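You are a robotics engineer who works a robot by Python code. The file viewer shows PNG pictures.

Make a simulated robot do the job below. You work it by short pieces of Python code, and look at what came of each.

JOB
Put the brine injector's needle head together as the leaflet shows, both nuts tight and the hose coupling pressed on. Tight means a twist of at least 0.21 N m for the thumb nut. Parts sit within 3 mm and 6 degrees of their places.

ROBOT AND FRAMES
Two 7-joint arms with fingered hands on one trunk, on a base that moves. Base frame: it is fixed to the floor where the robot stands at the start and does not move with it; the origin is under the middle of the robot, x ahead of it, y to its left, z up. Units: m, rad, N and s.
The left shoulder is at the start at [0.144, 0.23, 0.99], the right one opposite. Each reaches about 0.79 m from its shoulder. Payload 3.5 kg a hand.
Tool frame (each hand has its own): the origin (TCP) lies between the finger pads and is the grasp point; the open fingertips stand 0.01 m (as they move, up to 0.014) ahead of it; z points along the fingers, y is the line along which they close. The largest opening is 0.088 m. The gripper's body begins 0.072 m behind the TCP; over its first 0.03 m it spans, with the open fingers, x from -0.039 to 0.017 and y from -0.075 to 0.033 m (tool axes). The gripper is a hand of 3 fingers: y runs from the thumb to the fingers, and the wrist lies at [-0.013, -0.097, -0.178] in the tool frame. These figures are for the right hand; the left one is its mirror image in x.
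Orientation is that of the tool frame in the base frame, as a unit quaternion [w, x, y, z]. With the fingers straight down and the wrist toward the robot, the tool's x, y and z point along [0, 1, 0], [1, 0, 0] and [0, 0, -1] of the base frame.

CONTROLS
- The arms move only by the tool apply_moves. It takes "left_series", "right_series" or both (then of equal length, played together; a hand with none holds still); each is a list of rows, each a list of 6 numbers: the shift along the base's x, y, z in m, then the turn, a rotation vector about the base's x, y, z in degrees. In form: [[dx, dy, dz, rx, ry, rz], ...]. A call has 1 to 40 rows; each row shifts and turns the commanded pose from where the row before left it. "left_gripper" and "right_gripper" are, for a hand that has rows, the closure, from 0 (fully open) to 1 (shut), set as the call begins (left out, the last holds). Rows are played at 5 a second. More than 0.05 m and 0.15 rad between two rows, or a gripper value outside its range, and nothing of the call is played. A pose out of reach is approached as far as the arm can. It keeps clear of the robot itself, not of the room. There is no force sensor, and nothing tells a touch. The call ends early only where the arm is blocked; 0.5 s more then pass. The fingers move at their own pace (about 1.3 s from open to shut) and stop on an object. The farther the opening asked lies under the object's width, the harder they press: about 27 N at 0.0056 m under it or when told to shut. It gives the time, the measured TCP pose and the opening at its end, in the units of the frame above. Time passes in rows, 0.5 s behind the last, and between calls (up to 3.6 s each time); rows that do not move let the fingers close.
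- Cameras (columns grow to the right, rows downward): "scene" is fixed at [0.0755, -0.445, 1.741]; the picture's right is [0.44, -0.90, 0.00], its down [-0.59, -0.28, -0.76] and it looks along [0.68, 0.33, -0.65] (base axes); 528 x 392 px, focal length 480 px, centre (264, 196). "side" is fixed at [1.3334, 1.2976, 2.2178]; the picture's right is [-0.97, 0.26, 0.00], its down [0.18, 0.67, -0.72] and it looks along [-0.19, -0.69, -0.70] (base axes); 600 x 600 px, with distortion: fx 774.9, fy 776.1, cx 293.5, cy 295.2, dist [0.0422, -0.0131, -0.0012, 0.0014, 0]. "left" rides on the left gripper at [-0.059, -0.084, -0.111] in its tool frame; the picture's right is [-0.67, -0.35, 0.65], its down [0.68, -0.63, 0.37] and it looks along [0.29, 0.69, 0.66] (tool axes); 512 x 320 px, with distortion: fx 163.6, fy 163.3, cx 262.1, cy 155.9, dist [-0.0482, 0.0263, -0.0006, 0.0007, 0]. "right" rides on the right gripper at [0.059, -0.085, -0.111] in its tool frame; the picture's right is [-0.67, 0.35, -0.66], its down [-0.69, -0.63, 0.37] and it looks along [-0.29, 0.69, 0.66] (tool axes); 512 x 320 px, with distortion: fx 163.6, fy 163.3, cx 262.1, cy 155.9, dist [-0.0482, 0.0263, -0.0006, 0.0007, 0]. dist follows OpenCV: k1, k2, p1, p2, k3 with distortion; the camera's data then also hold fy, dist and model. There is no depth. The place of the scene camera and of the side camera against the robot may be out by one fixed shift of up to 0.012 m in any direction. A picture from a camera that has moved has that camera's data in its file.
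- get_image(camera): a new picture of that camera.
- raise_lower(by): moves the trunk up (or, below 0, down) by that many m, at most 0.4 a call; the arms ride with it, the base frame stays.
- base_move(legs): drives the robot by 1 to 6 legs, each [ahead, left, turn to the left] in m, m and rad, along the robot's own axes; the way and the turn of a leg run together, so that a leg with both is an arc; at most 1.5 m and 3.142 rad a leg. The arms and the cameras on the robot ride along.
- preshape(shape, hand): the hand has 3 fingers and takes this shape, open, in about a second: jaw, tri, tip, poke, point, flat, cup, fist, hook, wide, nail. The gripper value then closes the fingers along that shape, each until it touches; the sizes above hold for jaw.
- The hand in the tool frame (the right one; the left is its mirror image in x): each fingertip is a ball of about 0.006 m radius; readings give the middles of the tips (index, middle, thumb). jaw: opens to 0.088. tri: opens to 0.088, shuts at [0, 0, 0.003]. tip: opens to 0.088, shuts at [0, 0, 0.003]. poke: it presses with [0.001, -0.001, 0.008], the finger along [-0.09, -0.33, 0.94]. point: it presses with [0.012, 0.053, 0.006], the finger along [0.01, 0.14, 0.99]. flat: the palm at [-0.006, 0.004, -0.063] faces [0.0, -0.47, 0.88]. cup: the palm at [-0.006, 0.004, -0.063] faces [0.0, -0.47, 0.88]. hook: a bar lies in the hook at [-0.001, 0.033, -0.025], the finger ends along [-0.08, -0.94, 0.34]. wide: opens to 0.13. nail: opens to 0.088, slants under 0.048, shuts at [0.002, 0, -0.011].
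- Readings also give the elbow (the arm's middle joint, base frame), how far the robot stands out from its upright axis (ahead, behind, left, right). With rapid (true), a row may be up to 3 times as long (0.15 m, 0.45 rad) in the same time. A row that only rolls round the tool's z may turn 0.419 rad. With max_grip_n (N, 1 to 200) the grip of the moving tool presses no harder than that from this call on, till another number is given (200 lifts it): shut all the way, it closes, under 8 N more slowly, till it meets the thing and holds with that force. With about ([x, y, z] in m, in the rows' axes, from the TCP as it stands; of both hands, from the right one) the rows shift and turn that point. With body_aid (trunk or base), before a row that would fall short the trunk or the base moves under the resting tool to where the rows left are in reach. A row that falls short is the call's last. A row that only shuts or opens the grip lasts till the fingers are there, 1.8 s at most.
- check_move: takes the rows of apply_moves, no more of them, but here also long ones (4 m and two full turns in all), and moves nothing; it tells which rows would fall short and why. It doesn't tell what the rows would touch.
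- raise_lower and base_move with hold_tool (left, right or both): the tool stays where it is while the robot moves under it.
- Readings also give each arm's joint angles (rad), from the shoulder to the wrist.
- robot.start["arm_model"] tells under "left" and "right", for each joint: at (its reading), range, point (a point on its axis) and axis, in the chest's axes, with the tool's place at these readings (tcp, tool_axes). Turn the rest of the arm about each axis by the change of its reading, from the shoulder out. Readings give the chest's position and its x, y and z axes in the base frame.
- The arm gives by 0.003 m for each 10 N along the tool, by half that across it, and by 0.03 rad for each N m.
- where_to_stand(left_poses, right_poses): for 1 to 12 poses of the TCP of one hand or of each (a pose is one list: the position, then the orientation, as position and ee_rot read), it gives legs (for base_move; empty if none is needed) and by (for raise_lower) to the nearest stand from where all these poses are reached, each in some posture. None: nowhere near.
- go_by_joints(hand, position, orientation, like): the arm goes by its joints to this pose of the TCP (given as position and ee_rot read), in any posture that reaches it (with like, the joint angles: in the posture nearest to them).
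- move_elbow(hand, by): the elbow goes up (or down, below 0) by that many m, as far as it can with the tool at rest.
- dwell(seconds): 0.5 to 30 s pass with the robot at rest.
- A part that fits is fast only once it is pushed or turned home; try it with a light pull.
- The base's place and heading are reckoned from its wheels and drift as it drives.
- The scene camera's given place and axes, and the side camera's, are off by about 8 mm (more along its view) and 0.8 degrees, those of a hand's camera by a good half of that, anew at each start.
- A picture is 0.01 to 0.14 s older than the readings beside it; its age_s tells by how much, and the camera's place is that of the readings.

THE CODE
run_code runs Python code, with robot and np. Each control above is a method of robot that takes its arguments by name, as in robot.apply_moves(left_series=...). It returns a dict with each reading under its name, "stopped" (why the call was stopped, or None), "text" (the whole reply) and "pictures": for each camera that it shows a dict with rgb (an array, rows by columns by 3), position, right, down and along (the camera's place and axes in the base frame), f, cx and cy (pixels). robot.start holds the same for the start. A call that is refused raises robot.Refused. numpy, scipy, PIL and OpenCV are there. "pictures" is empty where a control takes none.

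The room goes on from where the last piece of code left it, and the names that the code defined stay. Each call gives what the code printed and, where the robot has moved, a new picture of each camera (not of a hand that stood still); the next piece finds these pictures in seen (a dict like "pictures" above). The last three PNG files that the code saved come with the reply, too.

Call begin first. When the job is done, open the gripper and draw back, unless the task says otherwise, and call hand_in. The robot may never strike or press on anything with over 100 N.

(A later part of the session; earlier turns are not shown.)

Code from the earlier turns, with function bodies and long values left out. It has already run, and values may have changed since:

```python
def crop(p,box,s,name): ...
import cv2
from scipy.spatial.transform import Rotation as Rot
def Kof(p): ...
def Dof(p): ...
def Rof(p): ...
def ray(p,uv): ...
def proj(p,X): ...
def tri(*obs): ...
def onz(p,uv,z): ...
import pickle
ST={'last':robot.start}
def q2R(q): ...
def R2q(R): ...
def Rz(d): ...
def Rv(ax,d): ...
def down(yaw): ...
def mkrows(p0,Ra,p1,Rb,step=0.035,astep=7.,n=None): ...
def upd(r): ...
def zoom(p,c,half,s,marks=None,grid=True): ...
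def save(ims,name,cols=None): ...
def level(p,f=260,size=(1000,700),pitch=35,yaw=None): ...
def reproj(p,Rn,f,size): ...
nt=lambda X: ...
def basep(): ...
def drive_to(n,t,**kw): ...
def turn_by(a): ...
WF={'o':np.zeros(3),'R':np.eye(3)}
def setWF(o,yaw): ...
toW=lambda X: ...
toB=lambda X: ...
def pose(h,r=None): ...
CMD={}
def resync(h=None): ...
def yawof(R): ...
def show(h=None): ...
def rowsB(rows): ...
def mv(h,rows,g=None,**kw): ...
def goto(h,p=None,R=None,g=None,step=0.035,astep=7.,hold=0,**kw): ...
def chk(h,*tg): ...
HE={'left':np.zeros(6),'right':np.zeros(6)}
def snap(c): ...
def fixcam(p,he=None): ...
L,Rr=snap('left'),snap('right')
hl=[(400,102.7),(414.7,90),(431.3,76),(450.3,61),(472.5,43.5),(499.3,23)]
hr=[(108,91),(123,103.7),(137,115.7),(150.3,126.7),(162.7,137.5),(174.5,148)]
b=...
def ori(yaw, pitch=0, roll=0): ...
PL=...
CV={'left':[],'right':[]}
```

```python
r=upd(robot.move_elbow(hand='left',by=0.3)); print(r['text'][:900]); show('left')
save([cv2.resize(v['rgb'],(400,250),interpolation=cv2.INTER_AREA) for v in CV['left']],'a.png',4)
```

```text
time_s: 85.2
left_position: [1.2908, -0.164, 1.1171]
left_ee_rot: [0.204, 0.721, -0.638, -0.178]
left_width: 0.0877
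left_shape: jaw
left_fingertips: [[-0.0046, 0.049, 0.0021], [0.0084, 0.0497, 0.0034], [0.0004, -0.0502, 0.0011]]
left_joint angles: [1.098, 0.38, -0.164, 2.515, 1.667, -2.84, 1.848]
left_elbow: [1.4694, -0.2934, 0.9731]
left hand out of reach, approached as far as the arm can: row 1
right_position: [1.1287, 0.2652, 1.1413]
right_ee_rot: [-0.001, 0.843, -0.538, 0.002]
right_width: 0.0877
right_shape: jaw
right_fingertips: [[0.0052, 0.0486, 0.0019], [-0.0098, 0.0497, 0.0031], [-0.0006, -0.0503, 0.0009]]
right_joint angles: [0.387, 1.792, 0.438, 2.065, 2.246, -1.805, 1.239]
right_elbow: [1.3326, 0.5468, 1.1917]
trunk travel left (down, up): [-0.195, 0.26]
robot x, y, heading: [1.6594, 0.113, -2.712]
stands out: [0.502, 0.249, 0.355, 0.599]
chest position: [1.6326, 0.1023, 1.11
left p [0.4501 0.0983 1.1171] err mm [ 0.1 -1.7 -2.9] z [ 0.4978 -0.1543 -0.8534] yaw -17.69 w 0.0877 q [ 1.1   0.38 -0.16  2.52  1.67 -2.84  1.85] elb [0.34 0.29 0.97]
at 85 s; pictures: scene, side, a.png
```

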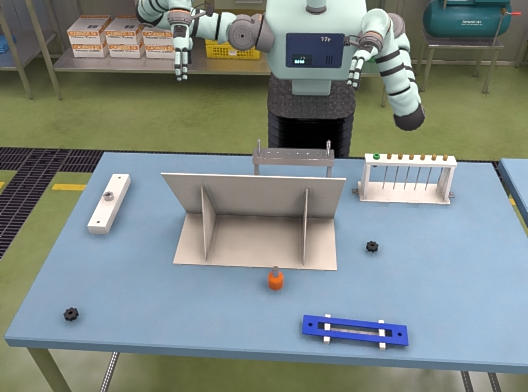

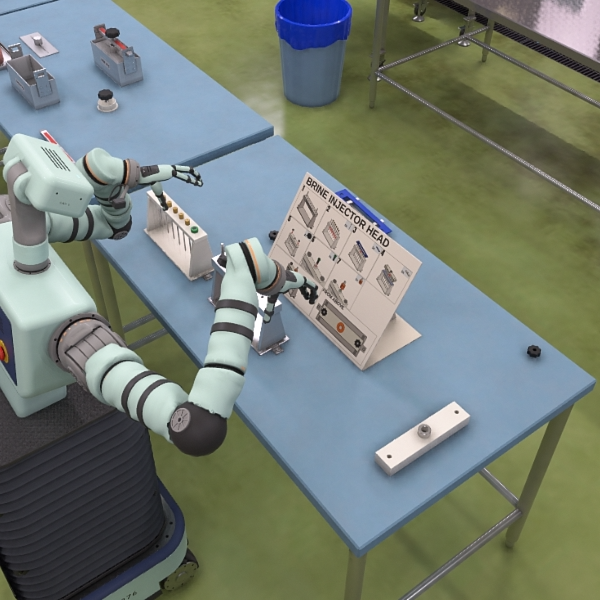

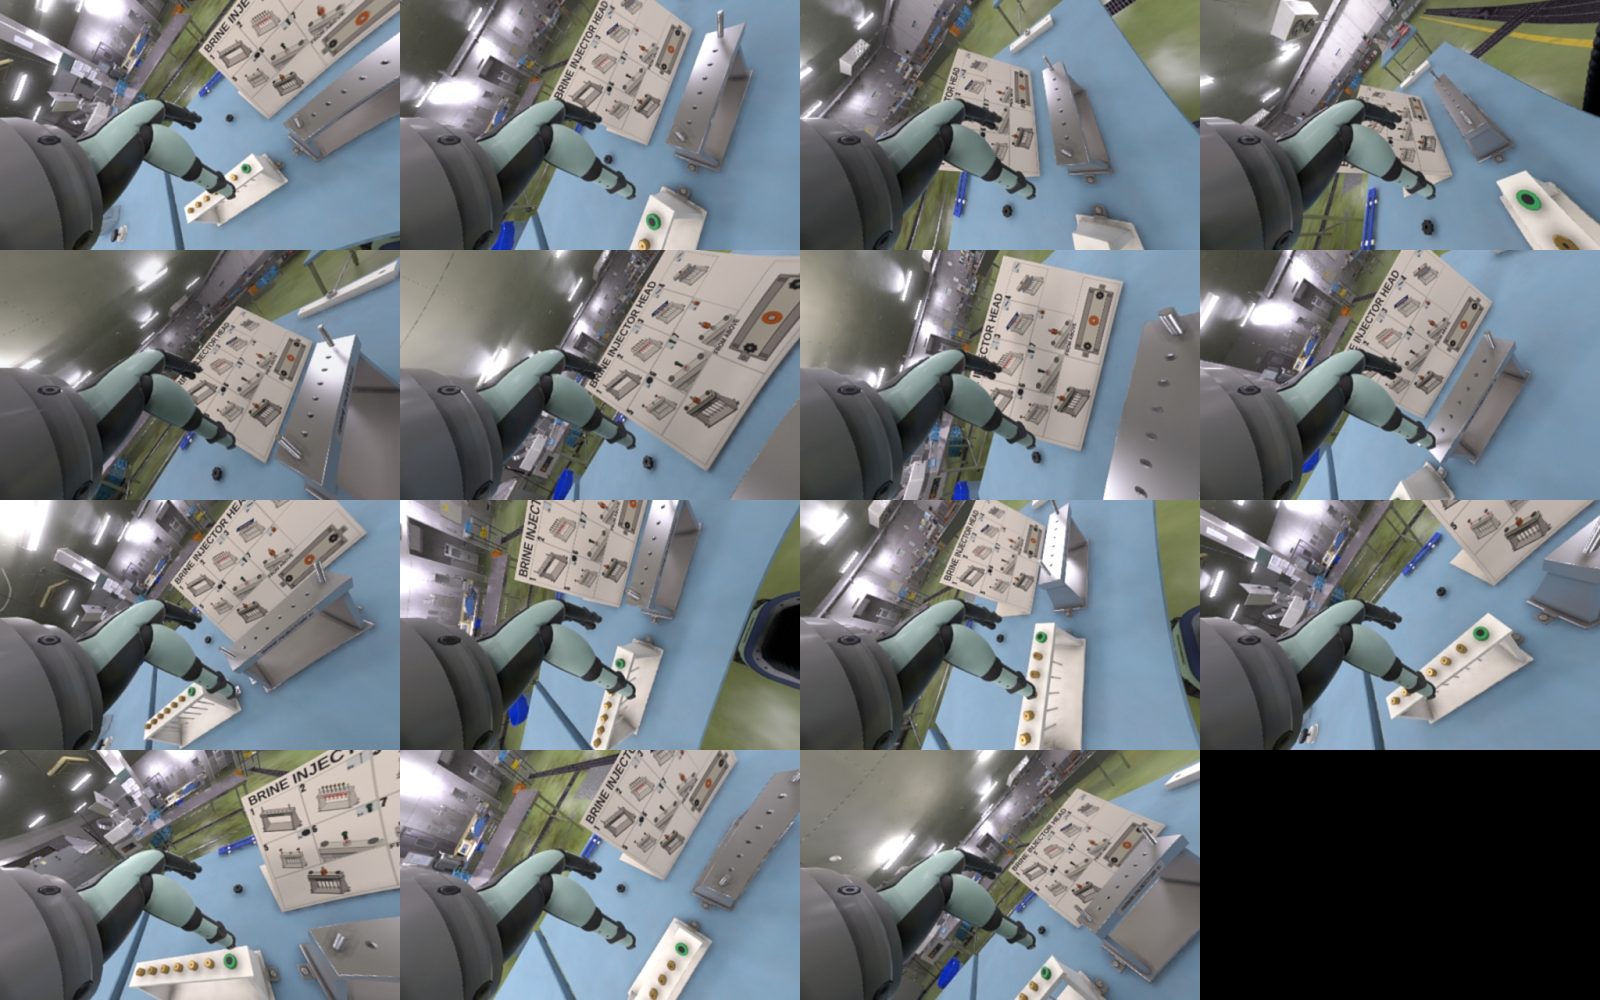

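```python
AM=robot.start['arm_model']
def fk(h,q,r=None):
    r=r or ST['last']; m=AM[h]; T=np.eye(4); pts=[]
    for i in range(7):
        a=np.array(m['axis'][i]); a/=np.linalg.norm(a); p=np.array(m['point'][i]); pts.append((T@np.r_[p,1])[:3])
        Ri=Rot.from_rotvec(a*(q[i]-m['at'][i])).as_matrix(); Ti=np.eye(4); Ti[:3,:3]=Ri; Ti[:3,3]=p-Ri@p; T=T@Ti
    C=np.array(r['chest axes']).T; c=np.array(r['chest position'])
    tcp=(T@np.r_[m['tcp'],1])[:3]; R=T[:3,:3]@np.array(m['tool_axes']).T
    return toW(c+C@tcp),WF['R'].T@C@R,np.array([toW(c+C@x) for x in pts])
q0=np.array(ST['last']['left_joint angles']); print(fk('left',q0)[0],pose('left')[0]); print(fk('left',q0)[2])
q1=np.array([2.43,1.4,-1.66,2.1,2.05,-1.6,1.7])
for s in np.linspace(0,1,8):
    p,R,pts=fk('left',q0+(q1-q0)*s); print(p,pts[3],R[:,2])
```

```text
[0.4459 0.0999 1.1208] [0.4501 0.0983 1.1171]
[[0.0632 0.1725 1.1106]
 [0.0824 0.2367 1.1177]
 [0.1547 0.2559 1.0672]
 [0.3407 0.2886 0.9691]
 [0.3405 0.2447 1.0545]
 [0.2818 0.1643 1.2214]
 [0.3308 0.149  1.2014]]
[0.4459 0.0999 1.1208] [0.3407 0.2886 0.9691] [ 0.5022 -0.1523 -0.8511]
[0.4321 0.0559 1.1247] [0.3647 0.3074 1.0327] [ 0.4828 -0.0729 -0.8726]
[0.4258 0.04   1.1154] [0.3729 0.3259 1.0986] [ 0.4457  0.0528 -0.8935]
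[0.4297 0.0486 1.1061] [0.3653 0.3451 1.1622] [ 0.3839  0.1852 -0.9045]
[0.4403 0.0745 1.1054] [0.3431 0.3658 1.2189] [ 0.2941  0.2786 -0.9142]
[0.4524 0.1095 1.1158] [0.3091 0.3883 1.2646] [ 0.1902  0.294  -0.9366]
[0.4626 0.1468 1.1358] [0.2669 0.4125 1.2958] [ 0.1031  0.2095 -0.9723]
[0.4702 0.1826 1.1626] [0.2212 0.4379 1.3105] [ 0.0648  0.0275 -0.9974]
at 85 s; pictures: none, as the robot has not moved
```

```python
def gbj(h,p,R,like=None):
    a=dict(hand=h,position=[float(x) for x in toB(p)],orientation=R2q(WF['R']@R))
    if like is not None: a['like']=[float(x) for x in like]
    r=upd(robot.go_by_joints(**a)); CMD[h]=(np.array(p,float),R); show(h); return r
gbj('left',[0.47,0.2,1.15],down(0),q1)
goto('left',[0.46,0.32,1.12],down(0)); show('left')
def wrist(h,p,R): return np.array(p)+R@np.array([0.013 if h=='left' else -0.013,-0.097,-0.178])
def shoulder(h): return fk(h,ST['last'][h+'_joint angles'])[2][1]
print(shoulder('left'),shoulder('right'))
for p,y,pi,ro in PL: print(np.linalg.norm(wrist('left',p,ori(y,pi,ro))-shoulder('left')).round(3),end=' ')
```

```text
left p [0.471  0.2001 1.15  ] err mm [ 1.   0.1 -0. ] z [-0.0038  0.0023 -1.    ] yaw 0.04 w 0.0877 q [ 2.34  1.47 -1.59  2.09  2.1  -1.61  1.61] elb [0.22 0.45 1.29]
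left p [0.4576 0.3189 1.1204] err mm [-2.4 -1.1  0.4] z [-0.0032  0.0051 -1.    ] yaw -0.12 w 0.0877 q [ 2.18  1.82 -1.57  2.13  2.05 -1.51  1.24] elb [0.14 0.51 1.24]
[0.0844 0.2315 1.1368] [ 0.0715 -0.2397  1.1105]
0.355 0.405 0.447 0.499 0.35 0.39 0.469 0.415 0.327 0.379 0.369 0.346 0.334 0.487 0.229
at 90 s; pictures: scene, left, side
```

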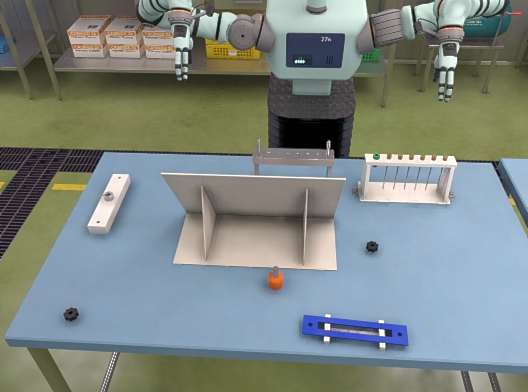

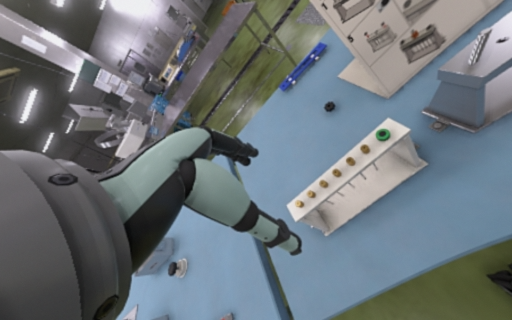

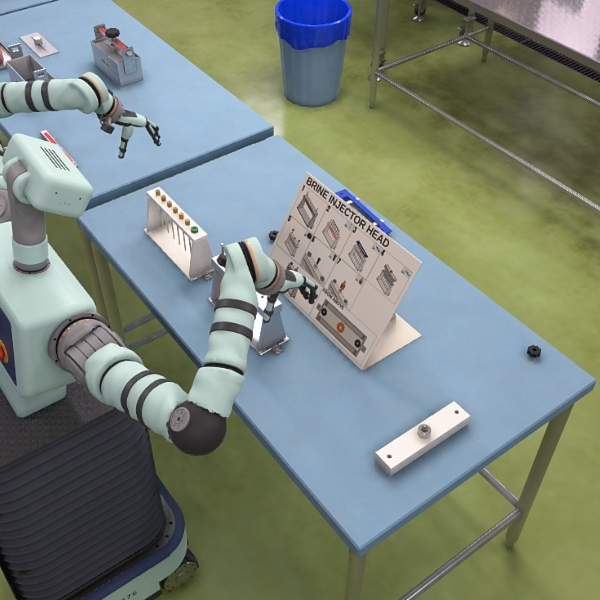

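```python
_mv=mv
def mv(h,rows,g=None,**kw):
    p,R=CMD[h]; s=shoulder(h); d0=np.linalg.norm(wrist(h,p,R)-s)
    for w in rows:
        p=p+np.array(w[:3]); R=Rot.from_rotvec(w[3:],degrees=True).as_matrix()@R
        d=np.linalg.norm(wrist(h,p,R)-s)
        if d<0.275 and d<d0-0.002: raise RuntimeError('wrist too near shoulder %.3f'%d)
    r=_mv(h,rows,g,**kw)
    if r[h+'_elbow'][2]<1.05: print('LOW ELBOW',toW(r[h+'_elbow']))
    return r
PR=[([0.50,-0.27,1.10],0,0,0),([0.55,-0.22,1.05],30,0,0),([0.55,-0.16,1.05],60,0,0),([0.57,-0.20,1.06],80,0,10),([0.55,-0.16,1.06],40,20,20),
    ([0.61,-0.17,1.05],20,30,0),([0.61,-0.08,1.05],20,25,0),([0.60,-0.02,1.06],30,15,-10),([0.52,-0.06,1.05],20,0,0),([0.47,-0.12,1.04],0,10,0),([0.48,-0.2,1.03],30,-10,-15),
    ([0.52,-0.30,1.00],45,0,0),([0.56,-0.26,1.04],-15,15,15),([0.60,-0.2,1.10],20,-10,0),([0.5,-0.25,1.1],10,0,0)]
for p,y,pi,ro in PR:
    R=ori(y,pi,ro); t=chk('right',(p,R))
    if not t.startswith('every row'): print(p,y,t[:200]); continue
    goto('right',p,R,hold=2); CV['right'].append(snap('right')); show('right')
save([cv2.resize(v['rgb'],(400,250),interpolation=cv2.INTER_AREA) for v in CV['right']],'a.png',4)
```

```text
right p [ 0.4985 -0.2689  1.1035] err mm [-1.5  1.1  3.5] z [-0.0028  0.0006 -1.    ] yaw 0.29 w 0.0878 q [-0.17  2.44  0.53  1.93  2.14 -0.98  1.09] elb [ 0.15 -0.43  1.33]
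right p [ 0.5506 -0.2196  1.0506] err mm [0.6 0.4 0.6] z [-0.0013 -0.0015 -1.    ] yaw 30.00 w 0.0878 q [-0.69  2.49  0.91  1.69  2.32 -0.77  0.32] elb [ 0.22 -0.42  1.29]
[0.55, -0.16, 1.05] 60 right hand would fall short: row 2 (row 2: joint 1, 2 at its end (1 is at the shoulder); short by 0.007 m and 0.052 rad; another posture of the arm reaches the last pose; with body_aid the robot looks
[0.57, -0.2, 1.06] 80 right hand would fall short: row 3 (row 3: joint 1, 2, 5 at its end (1 is at the shoulder); short by 0.008 m and 0.244 rad; another posture of the arm reaches the last pose; with body_aid the robot lo
right p [ 0.55   -0.1622  1.0603] err mm [ 0.  -2.2  0.3] z [ 0.3404  0.3239 -0.8827] yaw 35.55 w 0.0878 q [-0.46  2.57  0.5   1.96  1.87  0.2   0.34] elb [ 0.21 -0.4   1.32]
[0.61, -0.17, 1.05] 20 right hand would fall short: row 1, 2 (row 1: joint 2, 5 at its end (1 is at the shoulder); short by 0.015 m and 0.105 rad; another posture of the arm reaches the last pose; with body_aid the robot lo
[0.61, -0.08, 1.05] 20 right hand would fall short: row 1, 2 (row 1: joint 2, 5 at its end (1 is at the shoulder); short by 0.036 m and 0.14 rad; another posture of the arm reaches the last pose; with body_aid the robot loo
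[0.6, -0.02, 1.06] 30 right hand would fall short: row 1, 2 (row 1: joint 2 at its end (1 is at the shoulder); short by 0.068 m and 0.227 rad; another posture of the arm reaches the last pose; with body_aid the robot looks
[0.52, -0.06, 1.05] 20 right hand would fall short: row 1, 2 (row 1: joint 2 at its end (1 is at the shoulder); short by 0.042 m and 0.227 rad; another posture of the arm reaches the last pose; with body_aid the robot looks
[0.47, -0.12, 1.04] 0 right hand would fall short: row 1, 2, 3 (row 1: joint 2 at its end (1 is at the shoulder); short by 0.027 m and 0.209 rad; another posture of the arm reaches the last pose; with body_aid the robot lo
right p [ 0.4811 -0.201   1.0322] err mm [ 1.1 -1.   2.2] z [-0.1733 -0.257  -0.9508] yaw 27.84 w 0.0878 q [-0.64  2.56  0.98  1.87  2.23 -1.13  0.72] elb [ 0.23 -0.4   1.3 ]
right p [ 0.5201 -0.3005  1.0016] err mm [ 0.1 -0.5  1.6] z [ 0.0028  0.0005 -1.    ] yaw 45.10 w 0.0878 q [-1.    2.25  1.1   1.68  2.49 -0.84 -0.28] elb [ 0.19 -0.48  1.24]
right p [ 0.5585 -0.2598  1.0412] err mm [-1.5  0.2  1.2] z [ 0.2572  0.2521 -0.9329] yaw -18.43 w 0.0878 q [-0.57  2.4   0.72  1.97  1.35 -0.74  1.96] elb [ 0.2  -0.44  1.29]
[0.6, -0.2, 1.1] 20 right hand would fall short: row 3 (row 3: joint 2 at its end (1 is at the shoulder); short by 0.025 m and 0.227 rad; another posture of the arm reaches the last pose; with body_aid the robot looks fo
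right p [ 0.5003 -0.2498  1.1014] err mm [0.3 0.2 1.4] z [-0.0056  0.0007 -1.    ] yaw 10.21 w 0.0878 q [-0.37  2.36  0.79  1.9   2.14 -1.03  0.95] elb [ 0.17 -0.44  1.31]
at 102 s; pictures: scene, right, side, a.png
```

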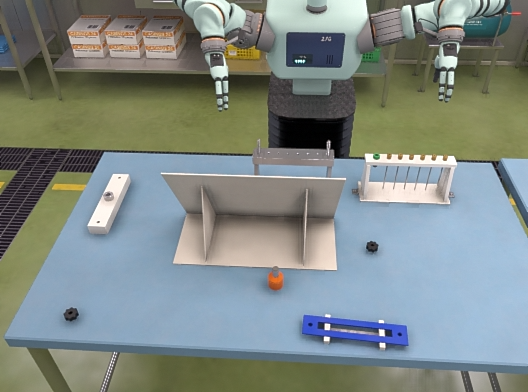

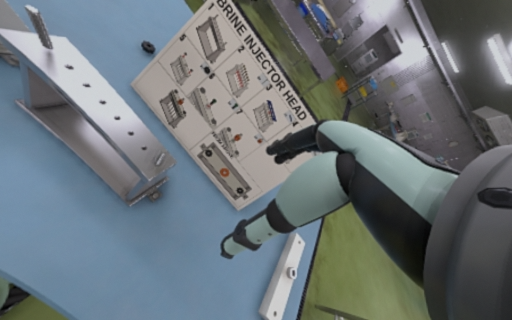

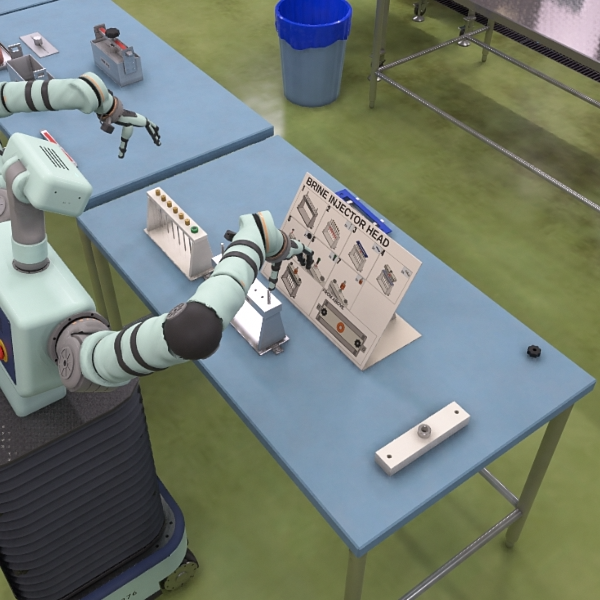

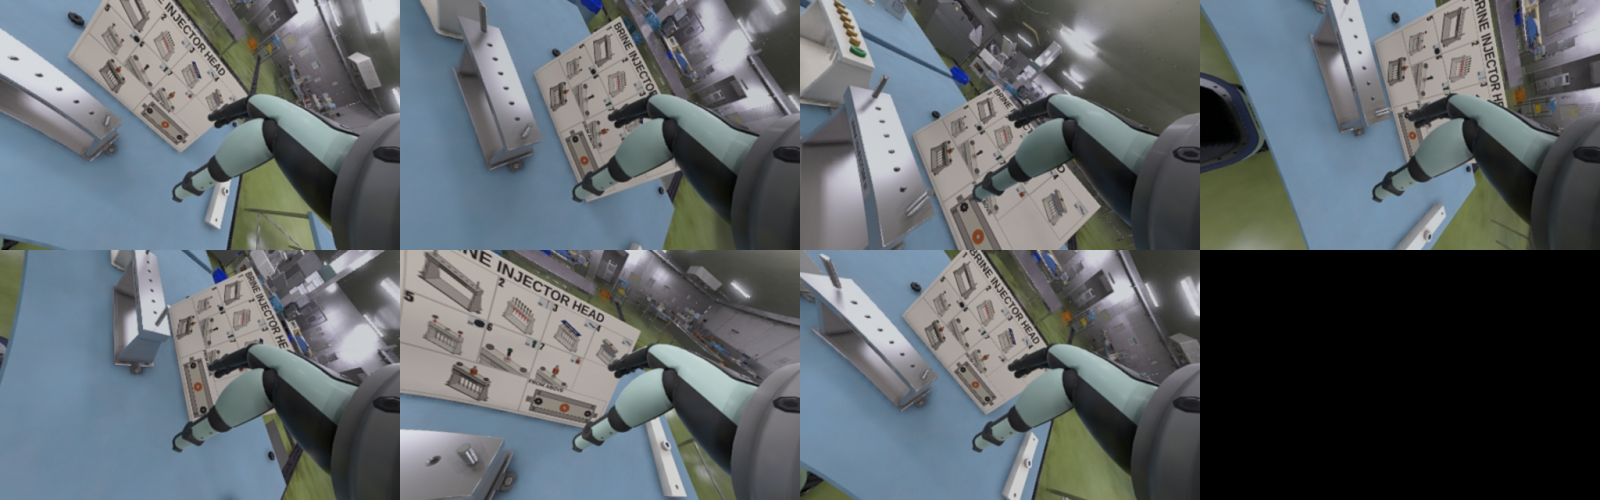

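```python
q0=np.array(ST['last']['right_joint angles']); q1=np.array([2.18,1.7,-1.57,2.13,2.05,-1.55,1.4])
for s in np.linspace(0,1,8):
    p,R,pts=fk('right',q0+(q1-q0)*s); print(p,pts[3],R[:,2],round(yawof(R)))
```

```text
[ 0.4968 -0.2493  1.1053] [ 0.1691 -0.4428  1.3081] [-0.0014  0.0014 -1.    ] 10
[ 0.4854 -0.317   1.1338] [ 0.1254 -0.4633  1.3061] [ 0.0557 -0.0126 -0.9984] 0
[ 0.4705 -0.3629  1.1426] [ 0.0966 -0.4849  1.2867] [ 0.0831  0.0301 -0.9961] -7
[ 0.4615 -0.3812  1.135 ] [ 0.088  -0.5033  1.2597] [ 0.0829  0.1004 -0.9915] -11
[ 0.4611 -0.3724  1.1212] [ 0.0991 -0.5151  1.2358] [ 0.0558  0.1607 -0.9854] -11
[ 0.4646 -0.3445  1.111 ] [ 0.1237 -0.5177  1.2245] [ 0.0108  0.175  -0.9845] -8
[ 0.4658 -0.3105  1.109 ] [ 0.1518 -0.5106  1.231 ] [-0.03    0.1214 -0.9922] -4
[ 0.4622 -0.2843  1.1161] [ 0.1721 -0.4955  1.2552] [-0.0422 -0.0007 -0.9991] -2
at 102 s; pictures: none, as the robot has not moved
```

```python
gbj('right',[0.47,-0.28,1.12],down(0),q1)
for p,y,pi,ro in [PR[i] for i in (2,3,5,6,7,8,9,13)]:
    R=ori(y,pi,ro); t=chk('right',(p,R))
    if not t.startswith('every row'): print(p,y,t[:200]); continue
    goto('right',p,R,hold=2); CV['right'].append(snap('right')); show('right')
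goto('right',[0.47,-0.30,1.10],down(0))
save([cv2.resize(v['rgb'],(400,250),interpolation=cv2.INTER_AREA) for v in CV['right'][7:]],'a.png',4)
pickle.dump(CV,open('cv.pkl','wb'))
```

```text
right p [ 0.4694 -0.281   1.1203] err mm [-0.6 -1.   0.3] z [-0.0038  0.0023 -1.    ] yaw 0.14 w 0.0878 q [ 2.12  1.7  -1.48  2.14  2.03 -1.54  1.39] elb [ 0.18 -0.5   1.25]
right p [ 0.5493 -0.1599  1.0483] err mm [-0.7  0.1 -1.7] z [-0.0027 -0.0009 -1.    ] yaw 60.11 w 0.0878 q [ 1.79  1.26 -1.35  1.69  2.32 -1.16  0.04] elb [ 0.29 -0.44  1.21]
right p [ 0.5705 -0.2004  1.0605] err mm [ 0.5 -0.4  0.5] z [-0.0014  0.1776 -0.9841] yaw 80.10 w 0.0878 q [ 1.59  1.22 -1.11  1.37  2.76 -1.47 -0.51] elb [ 0.3  -0.44  1.17]
right p [ 0.61   -0.1708  1.05  ] err mm [-0.  -0.8 -0. ] z [ 0.4978  0.0023 -0.8673] yaw 22.86 w 0.0878 q [ 1.59  1.3  -1.24  2.04  0.94 -1.08  1.39] elb [ 0.29 -0.46  1.17]
right p [ 0.6073 -0.0784  1.0476] err mm [-2.7  1.6 -2.4] z [ 0.4216  0.0013 -0.9068] yaw 21.95 w 0.0878 q [ 1.72  1.02 -1.27  1.94  1.1  -1.31  1.51] elb [ 0.34 -0.39  1.18]
right p [ 0.5986 -0.0198  1.0603] err mm [-1.4  0.2  0.3] z [ 0.2577 -0.1651 -0.952 ] yaw 32.58 w 0.0878 q [ 1.9   0.81 -1.33  1.68  1.49 -1.4   1.18] elb [ 0.36 -0.32  1.21]
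right p [ 0.5188 -0.0618  1.05  ] err mm [-1.2 -1.8 -0. ] z [-0.0001 -0.0028 -1.    ] yaw 20.00 w 0.0878 q [ 1.9   1.03 -1.32  1.95  1.75 -1.46  1.51] elb [ 0.34 -0.38  1.22]
right p [ 0.4716 -0.1212  1.0402] err mm [ 1.6 -1.2  0.2] z [ 0.1702  0.0004 -0.9854] yaw 0.05 w 0.0878 q [ 1.97  1.2  -1.44  2.35  1.59 -1.7   2.19] elb [ 0.3  -0.42  1.24]
right p [ 0.5982 -0.2006  1.1003] err mm [-1.8 -0.6  0.3] z [-0.1761  0.0032 -0.9844] yaw 20.08 w 0.0878 q [ 1.87  1.15 -1.26  1.44  2.18 -1.58  0.87] elb [ 0.32 -0.41  1.22]
at 122 s; pictures: scene, right, side, a.png
```

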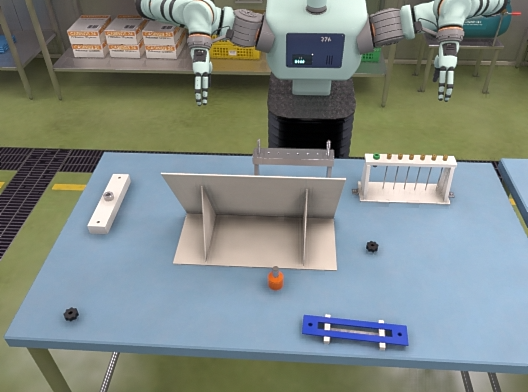

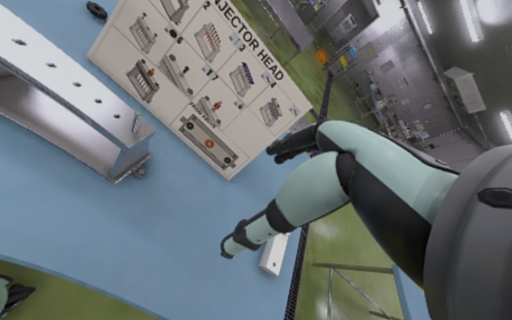

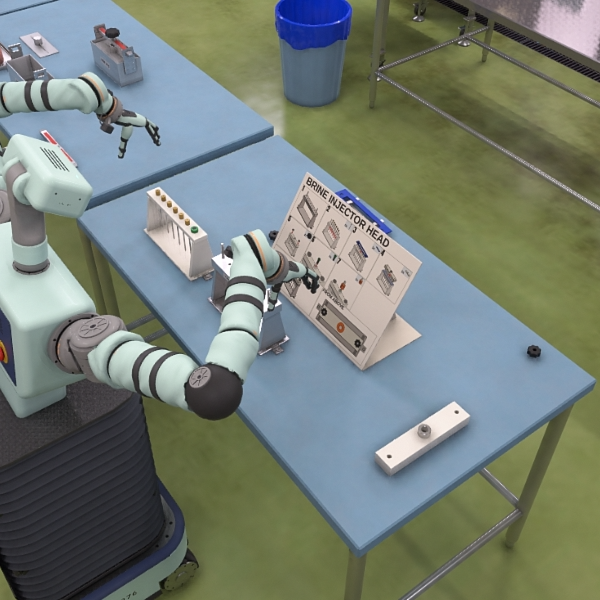

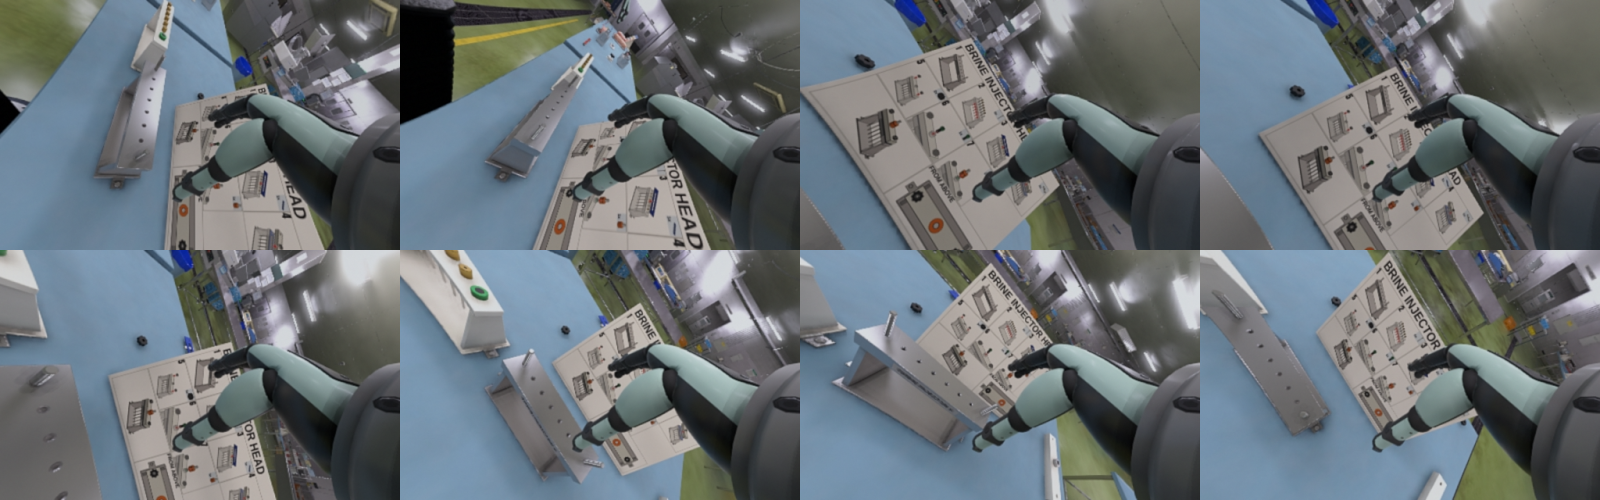

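```python
# hand masks
def handmask(h):
    m=np.full((320,512),255,np.uint8)
    poly=np.array([(0,146),(70,150),(104,170),(160,132),(200,120),(235,132),(264,146),(262,168),(225,168),(245,190),(275,214),(306,236),(306,258),(280,258),(235,238),(188,214),(140,275),(128,320),(0,320)])
    if h=='right': poly=np.c_[524-poly[:,0],poly[:,1]-1]
    cv2.fillPoly(m,[poly.astype(np.int32)],0); return m
HM={h:handmask(h) for h in('left','right')}
def ortho(p,o,ex,ey,W,H,res,mask=False):
    u,v=np.meshgrid(np.arange(W),np.arange(H)); X=np.array(o)+res*(u[...,None]*np.array(ex)+v[...,None]*np.array(ey))
    Xc=(X-p['position'])@Rof(p).T; z=np.maximum(Xc[...,2],1e-6); x=Xc[...,0]/z; y=Xc[...,1]/z; r2=x*x+y*y; d=Dof(p); K=Kof(p)
    k=1+d[0]*r2+d[1]*r2*r2; xd=x*k+2*d[2]*x*y+d[3]*(r2+2*x*x); yd=y*k+d[2]*(r2+2*y*y)+2*d[3]*x*y
    mx=np.clip(K[0,0]*xd+K[0,2],-1e4,1e4).astype(np.float32); my=np.clip(K[1,1]*yd+K[1,2],-1e4,1e4).astype(np.float32)
    im=cv2.remap(p['rgb'],mx,my,cv2.INTER_CUBIC)
    if not mask: return im
    m=cv2.remap(HM.get(p.get('cam'),np.full(p['rgb'].shape[:2],255,np.uint8)),mx,my,cv2.INTER_NEAREST)
    return im,m,mx,my
al=np.radians(60); up=np.array([np.cos(al),0,np.sin(al)]); LO=np.array([0.6323,0.0633,0.8123])+up*0.31+np.array([0,0.01,0])
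ALL=CV['left']+CV['right']
ims=[ortho(v,LO,[0,-1,0],-up,440,330,0.001) for v in ALL]
save([cv2.resize(i,(330,248)) for i in ims],'a.png',6)
```

```text
at 122 s; pictures: a.png
```

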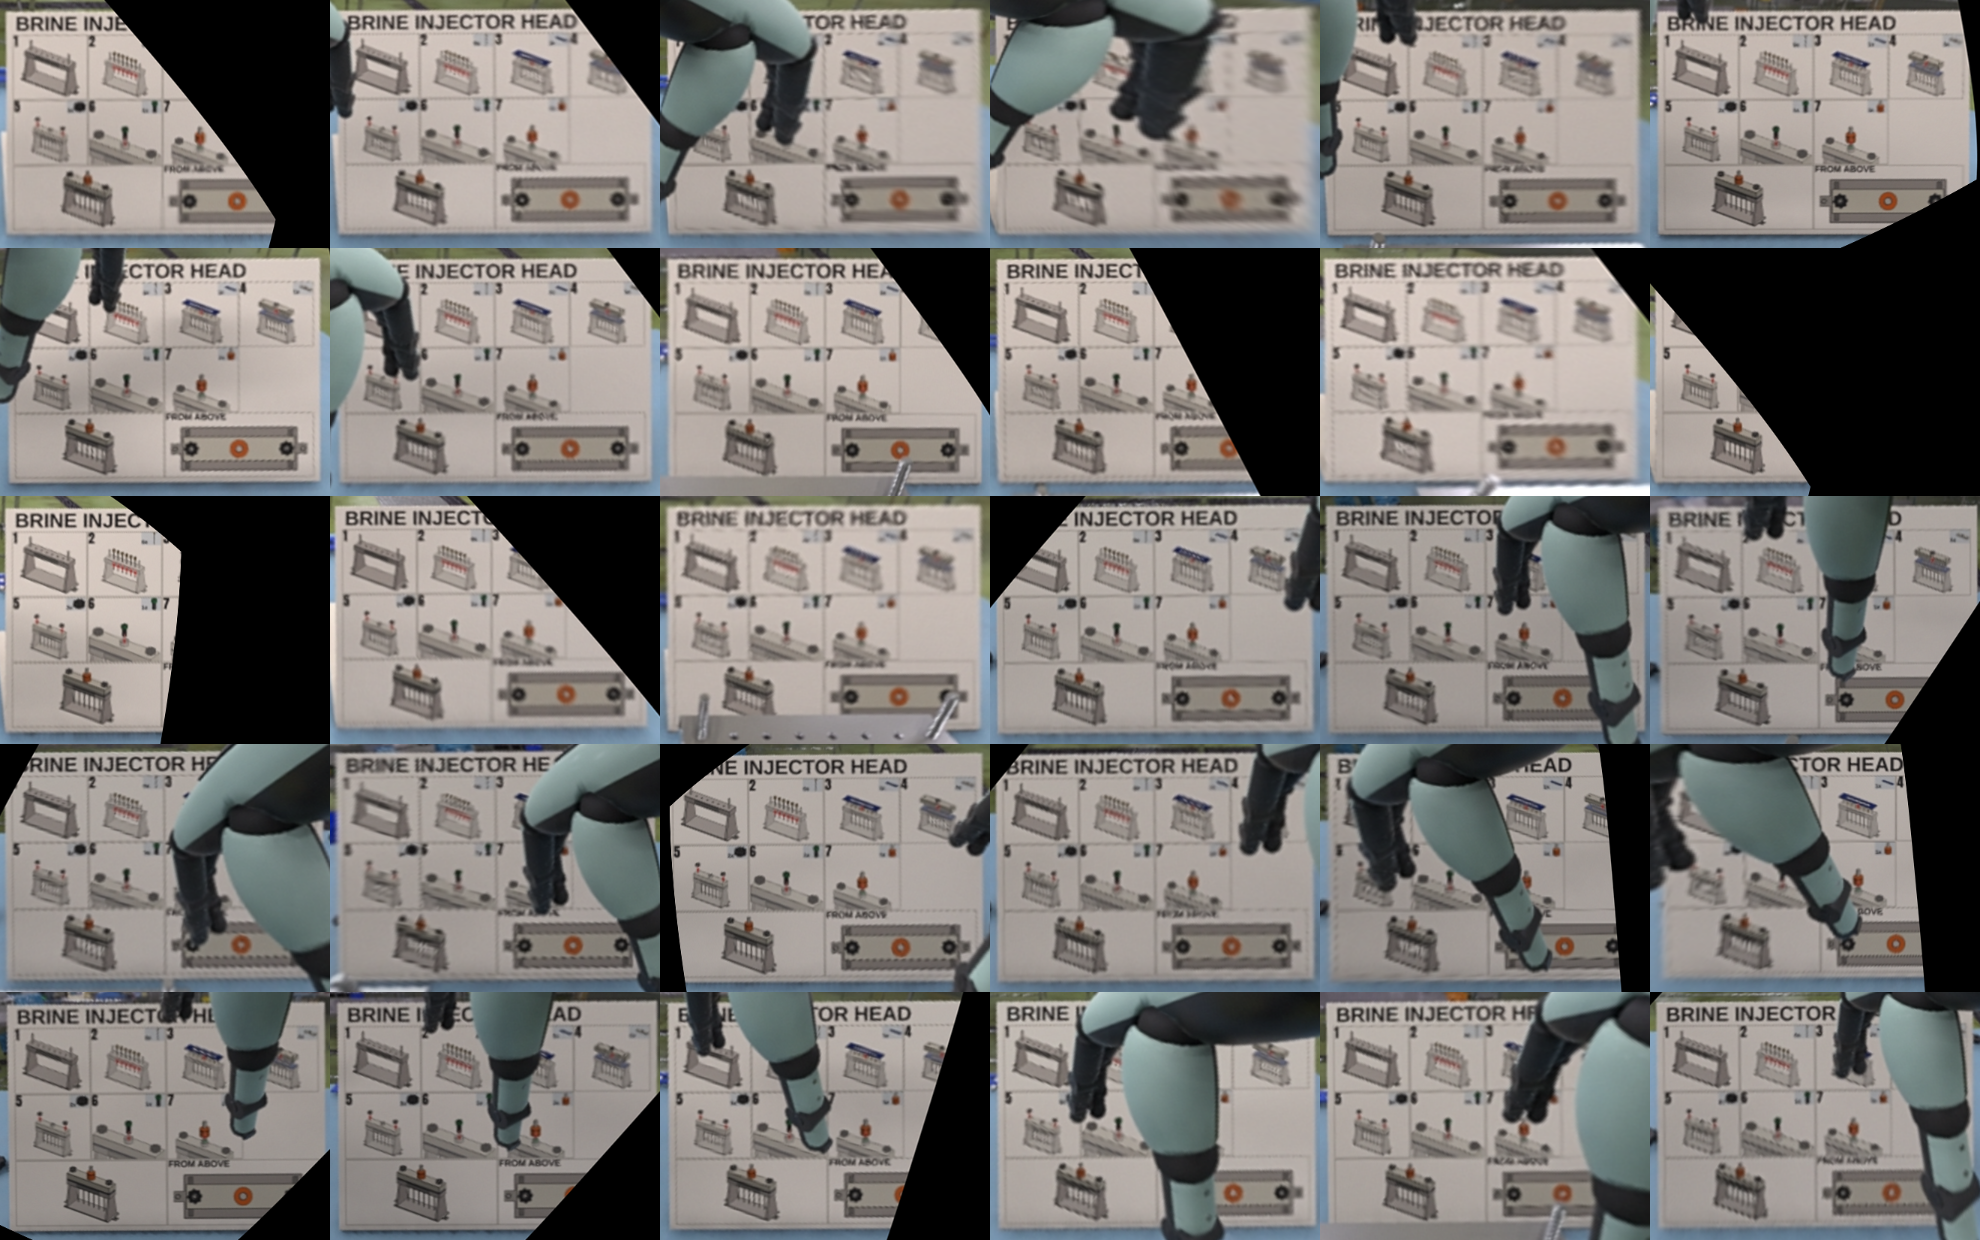

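```python
from scipy.optimize import least_squares
from scipy.sparse import lil_matrix
gray=lambda im:cv2.cvtColor(im,cv2.COLOR_RGB2GRAY).astype(np.float32)
def subpix(C):
    _,mx,_,(x,y)=cv2.minMaxLoc(C)
    if x in(0,C.shape[1]-1) or y in(0,C.shape[0]-1): return None
    dx=0.5*(C[y,x-1]-C[y,x+1])/(C[y,x-1]-2*C[y,x]+C[y,x+1]); dy=0.5*(C[y-1,x]-C[y+1,x])/(C[y-1,x]-2*C[y,x]+C[y+1,x])
    return x+dx,y+dy,mx
OR=[ortho(v,LO,[0,-1,0],-up,440,330,0.001,True) for v in ALL]
G=[cv2.GaussianBlur(gray(o[0]),(0,0),1.2) for o in OR]
feats=[(45,33),(85,33),(130,33),(175,33),(220,33),(265,33),(305,33),(45,88),(90,100),(168,85),(170,108),(270,88),(268,112),(368,88),(368,112),(405,55),(305,55),(212,57),(112,143),(210,143),(305,143),(50,180),(85,195),(168,180),(135,185),(200,205),(268,182),(235,190),(250,225),(290,225),(105,245),(135,250),(118,282),(250,268),(318,268),(385,268),(30,140)]
hw=15; sr=12; tracks=[]
for fx,fy in feats:
    ref=None
    for k in (5,6,20,12):
        if OR[k][1][fy-hw:fy+hw+1,fx-hw:fx+hw+1].min()>0: ref=k;break
    if ref is None: continue
    T=G[ref][fy-hw:fy+hw+1,fx-hw:fx+hw+1]; tr=[]
    for k in range(len(ALL)):
        x0,y0=max(0,fx-hw-sr),max(0,fy-hw-sr); sub=G[k][y0:fy+hw+sr+1,x0:fx+hw+sr+1]
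        s=subpix(cv2.matchTemplate(sub,T,cv2.TM_CCOEFF_NORMED))
        if s is None or s[2]<0.8: continue
        x,y=s[0]+x0+hw,s[1]+y0+hw; xi,yi=int(round(x)),int(round(y))
        if OR[k][1][yi-hw:yi+hw+1,xi-hw:xi+hw+1].min()==0: continue
        tr.append((k,proj(ALL[k],LO+0.001*(x*np.array([0,-1,0])-y*up))))
    if len(tr)>=3: tracks.append(tr)
print(len(tracks),sum(map(len,tracks)))
# far features: patches in direction-rectified views
def dirview(v,yaw,pitch):
    c,s=np.cos(np.radians(pitch)),np.sin(np.radians(pitch)); a=Rz(yaw)@np.array([c,0,-s]); ri=Rz(yaw)@np.array([0,-1.,0]); dn=np.cross(a,ri)
    cen=np.array([0.45,0,1.15]); o=cen+4.0*a-ri*0.02*110-dn*0.02*80
    return ortho(v,o,ri,dn,220,160,0.02,True),o,ri,dn
ftr=[]
for yaw in (-75,-50,-25,0,25,50,75):
    DV=[dirview(v,yaw,-3) for v in ALL]; GG=[cv2.GaussianBlur(gray(d[0][0]),(0,0),0.8) for d in DV]
    ref=int(np.argmax([d[0][1].mean() for d in DV])); m=cv2.erode(DV[ref][0][1],np.ones((25,25),np.uint8)); m[:24]=0;m[-50:]=0;m[:,:24]=0;m[:,-24:]=0
    pts=cv2.goodFeaturesToTrack(GG[ref],14,0.05,14,mask=m,blockSize=9)
    if pts is None: continue
    for fx,fy in pts[:,0].astype(int):
        hw=10;sr=12;T=GG[ref][fy-hw:fy+hw+1,fx-hw:fx+hw+1];tr=[]
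        for k in range(len(ALL)):
            x0,y0=fx-hw-sr,fy-hw-sr; s=subpix(cv2.matchTemplate(GG[k][y0:fy+hw+sr+1,x0:fx+hw+sr+1],T,cv2.TM_CCOEFF_NORMED))
            if s is None or s[2]<0.9: continue
            x,y=s[0]+x0+hw,s[1]+y0+hw; xi,yi=int(round(x)),int(round(y))
            if DV[k][0][1][yi-hw:yi+hw+1,xi-hw:xi+hw+1].min()==0: continue
            _,o,ri,dn=DV[k]; tr.append((k,proj(ALL[k],o+0.02*(x*ri+y*dn))))
        if len(tr)>=5: ftr.append((tr,o+0.02*(fx*ri+fy*dn)))
print(len(ftr),sum(len(t[0]) for t in ftr))
def projc(Xc,K,d):
    x=Xc[:,0]/Xc[:,2];y=Xc[:,1]/Xc[:,2];r2=x*x+y*y;k=1+d[0]*r2+d[1]*r2*r2
    return np.c_[K[0,0]*(x*k+2*d[2]*x*y+d[3]*(r2+2*x*x))+K[0,2],K[1,1]*(y*k+d[2]*(r2+2*y*y)+2*d[3]*x*y)+K[1,2]]
def orth(R): U,_,Vt=np.linalg.svd(R); return U@Vt
def BA(views,trs,X0,sp=0.0007,sa=0.002,spx=0.3):
    nv=len(views); npt=len(trs); vi=np.array([k for t in trs for k,_ in t]); pi=np.array([j for j,t in enumerate(trs) for _ in t]); uv=np.array([u for t in trs for _,u in t])
    O=np.array([v['raw'][0] for v in views]); RR=np.array([orth(v['raw'][1]) for v in views]); hi=np.array([0 if v['cam']=='left' else 1 for v in views]); K=Kof(views[0]); d=Dof(views[0])
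    def cams(x):
        he=x[:12].reshape(2,6)[hi]; dv=x[12:12+6*nv].reshape(nv,6)
        o=O+np.einsum('nji,nj->ni',RR,he[:,:3])+dv[:,:3]; R=Rot.from_rotvec(he[:,3:]).as_matrix()@RR@Rot.from_rotvec(dv[:,3:]).as_matrix(); return o,R,dv
    def f(x):
        o,R,dv=cams(x); X=x[12+6*nv:].reshape(-1,3)
        r=(projc(np.einsum('nij,nj->ni',R[vi],X[pi]-o[vi]),K,d)-uv).ravel()/spx
        r=np.sign(r)*np.sqrt(4*np.log1p(r*r/4))
        return np.r_[r,(dv/np.array([sp]*3+[sa]*3)).ravel()]
    x=np.r_[HE['left'],HE['right'],np.zeros(6*nv),np.ravel(X0)]
    Sp=lil_matrix((2*len(vi)+6*nv,len(x)),dtype=int)
    for n,(a,b) in enumerate(zip(vi,pi)):
        Sp[2*n:2*n+2,6*hi[a]:6*hi[a]+6]=1; Sp[2*n:2*n+2,12+6*a:18+6*a]=1; Sp[2*n:2*n+2,12+6*nv+3*b:15+6*nv+3*b]=1
    for n in range(6*nv): Sp[2*len(vi)+n,12+n]=1
    from scipy.optimize._numdiff import approx_derivative,group_columns
    Sp=Sp.tocsr(); gr=group_columns(Sp); lam=1e-3; r=f(x)
    for it in range(60):
        J=approx_derivative(f,x,method='2-point',abs_step=1e-7,sparsity=(Sp,gr)); H=(J.T@J).toarray(); g=J.T@r
        while lam<1e6:
            dx=-np.linalg.solve(H+lam*np.diag(np.diag(H)),g); r2=f(x+dx)
            if r2@r2<r@r: break
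            lam*=5
        done=r@r-r2@r2<1e-3; 
        if r2@r2<r@r: x=x+dx; r=r2; lam=max(lam/8,1e-10)
        if done: break
    o,R,dv=cams(x); cov=np.linalg.inv(H)
    print('it',it,'rms px',np.median(np.abs(r[:2*len(vi)]))*spx*1.48,'dv sd',dv.std(0))
    print('HE',x[:12].reshape(2,6),'\nsd',np.sqrt(np.diag(cov))[:12].reshape(2,6))
    return x[:12].reshape(2,6),o,R,x[12+6*nv:].reshape(-1,3),dv
X0=[tri(*[(ALL[k],u) for k,u in t])[0] for t in tracks]+[t[1] for t in ftr]
he,oC,RC,XP,dv=BA(ALL,tracks+[t[0] for t in ftr],X0)
Xl=XP[:len(tracks)]; c=Xl.mean(0); U,s,Vt=np.linalg.svd(Xl-c); print(c,Vt[2],s)
```

```text
37 706
19 170
it 25 rms px 0.07170846549129543 dv sd [0.0005 0.0005 0.0005 0.0009 0.0007 0.0009]
HE [[ 0.0013 -0.0032  0.0001  0.0071 -0.0042 -0.0025]
 [ 0.0002  0.0011  0.0068  0.0001  0.0046 -0.0055]] 
sd [[0.0005 0.0005 0.0005 0.0011 0.0011 0.0011]
 [0.0005 0.0005 0.0005 0.0012 0.0011 0.0012]]
[ 0.7207 -0.1343  0.9577] [ 0.8645  0.0027 -0.5027] [0.6308 0.4955 0.0017]
at 122 s; pictures: none, as the robot has not moved
```

```python
HE['left'],HE['right']=he[0].copy(),he[1].copy()
for v,o,R in zip(ALL,oC,RC): v['position']=o; v['right'],v['down'],v['along']=R
nrm=Vt[2]*np.sign(Vt[2][0]); ex=np.cross(nrm,[0,0,1.]); ex/=np.linalg.norm(ex); ey=np.cross(nrm,ex); print(ex,ey)
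LO2=LO-nrm*((LO-c)@nrm)
def mosaic(views,o,ex,ey,W,H,res,pw=6):
    acc=np.zeros((H,W,3));ws=np.zeros((H,W))
    for v in views:
        im,m,mx,my=ortho(v,o,ex,ey,W,H,res,True)
        a,b=np.gradient(mx);c_,d_=np.gradient(my); T=a*a+b*b+c_*c_+d_*d_; Dt=np.abs(a*d_-b*c_); smin=np.sqrt(np.maximum((T-np.sqrt(np.maximum(T*T-4*Dt*Dt,0)))/2,0))
        w=np.minimum(cv2.distanceTransform(m,cv2.DIST_L2,3)/25,1)*np.minimum(smin,2)**pw
        im=im.astype(float); 
        if (m>0).sum()>1000: im*=190/np.percentile(im[m>0].mean(1),75)
        acc+=im*w[...,None]; ws+=w
    return np.clip(acc/np.maximum(ws,1e-20)[...,None],0,255).astype(np.uint8)
Mo=mosaic(ALL,LO2,ex,ey,1320,990,0.001/3)
Ms=np.clip(Mo.astype(float)*2.0-1.0*cv2.GaussianBlur(Mo,(0,0),4),0,255).astype(np.uint8); save(Ms,'a.png')
save([ortho(ALL[k],[0.55,0.08,0.938],[0,-1,0],[-1,0,0],1080,320,0.00025) for k in (6,13,29,1)],'b.png',1)
```

```text
[ 0.0031 -1.      0.    ] [-0.5027 -0.0016 -0.8645]
at 122 s; pictures: a.png, b.png
```

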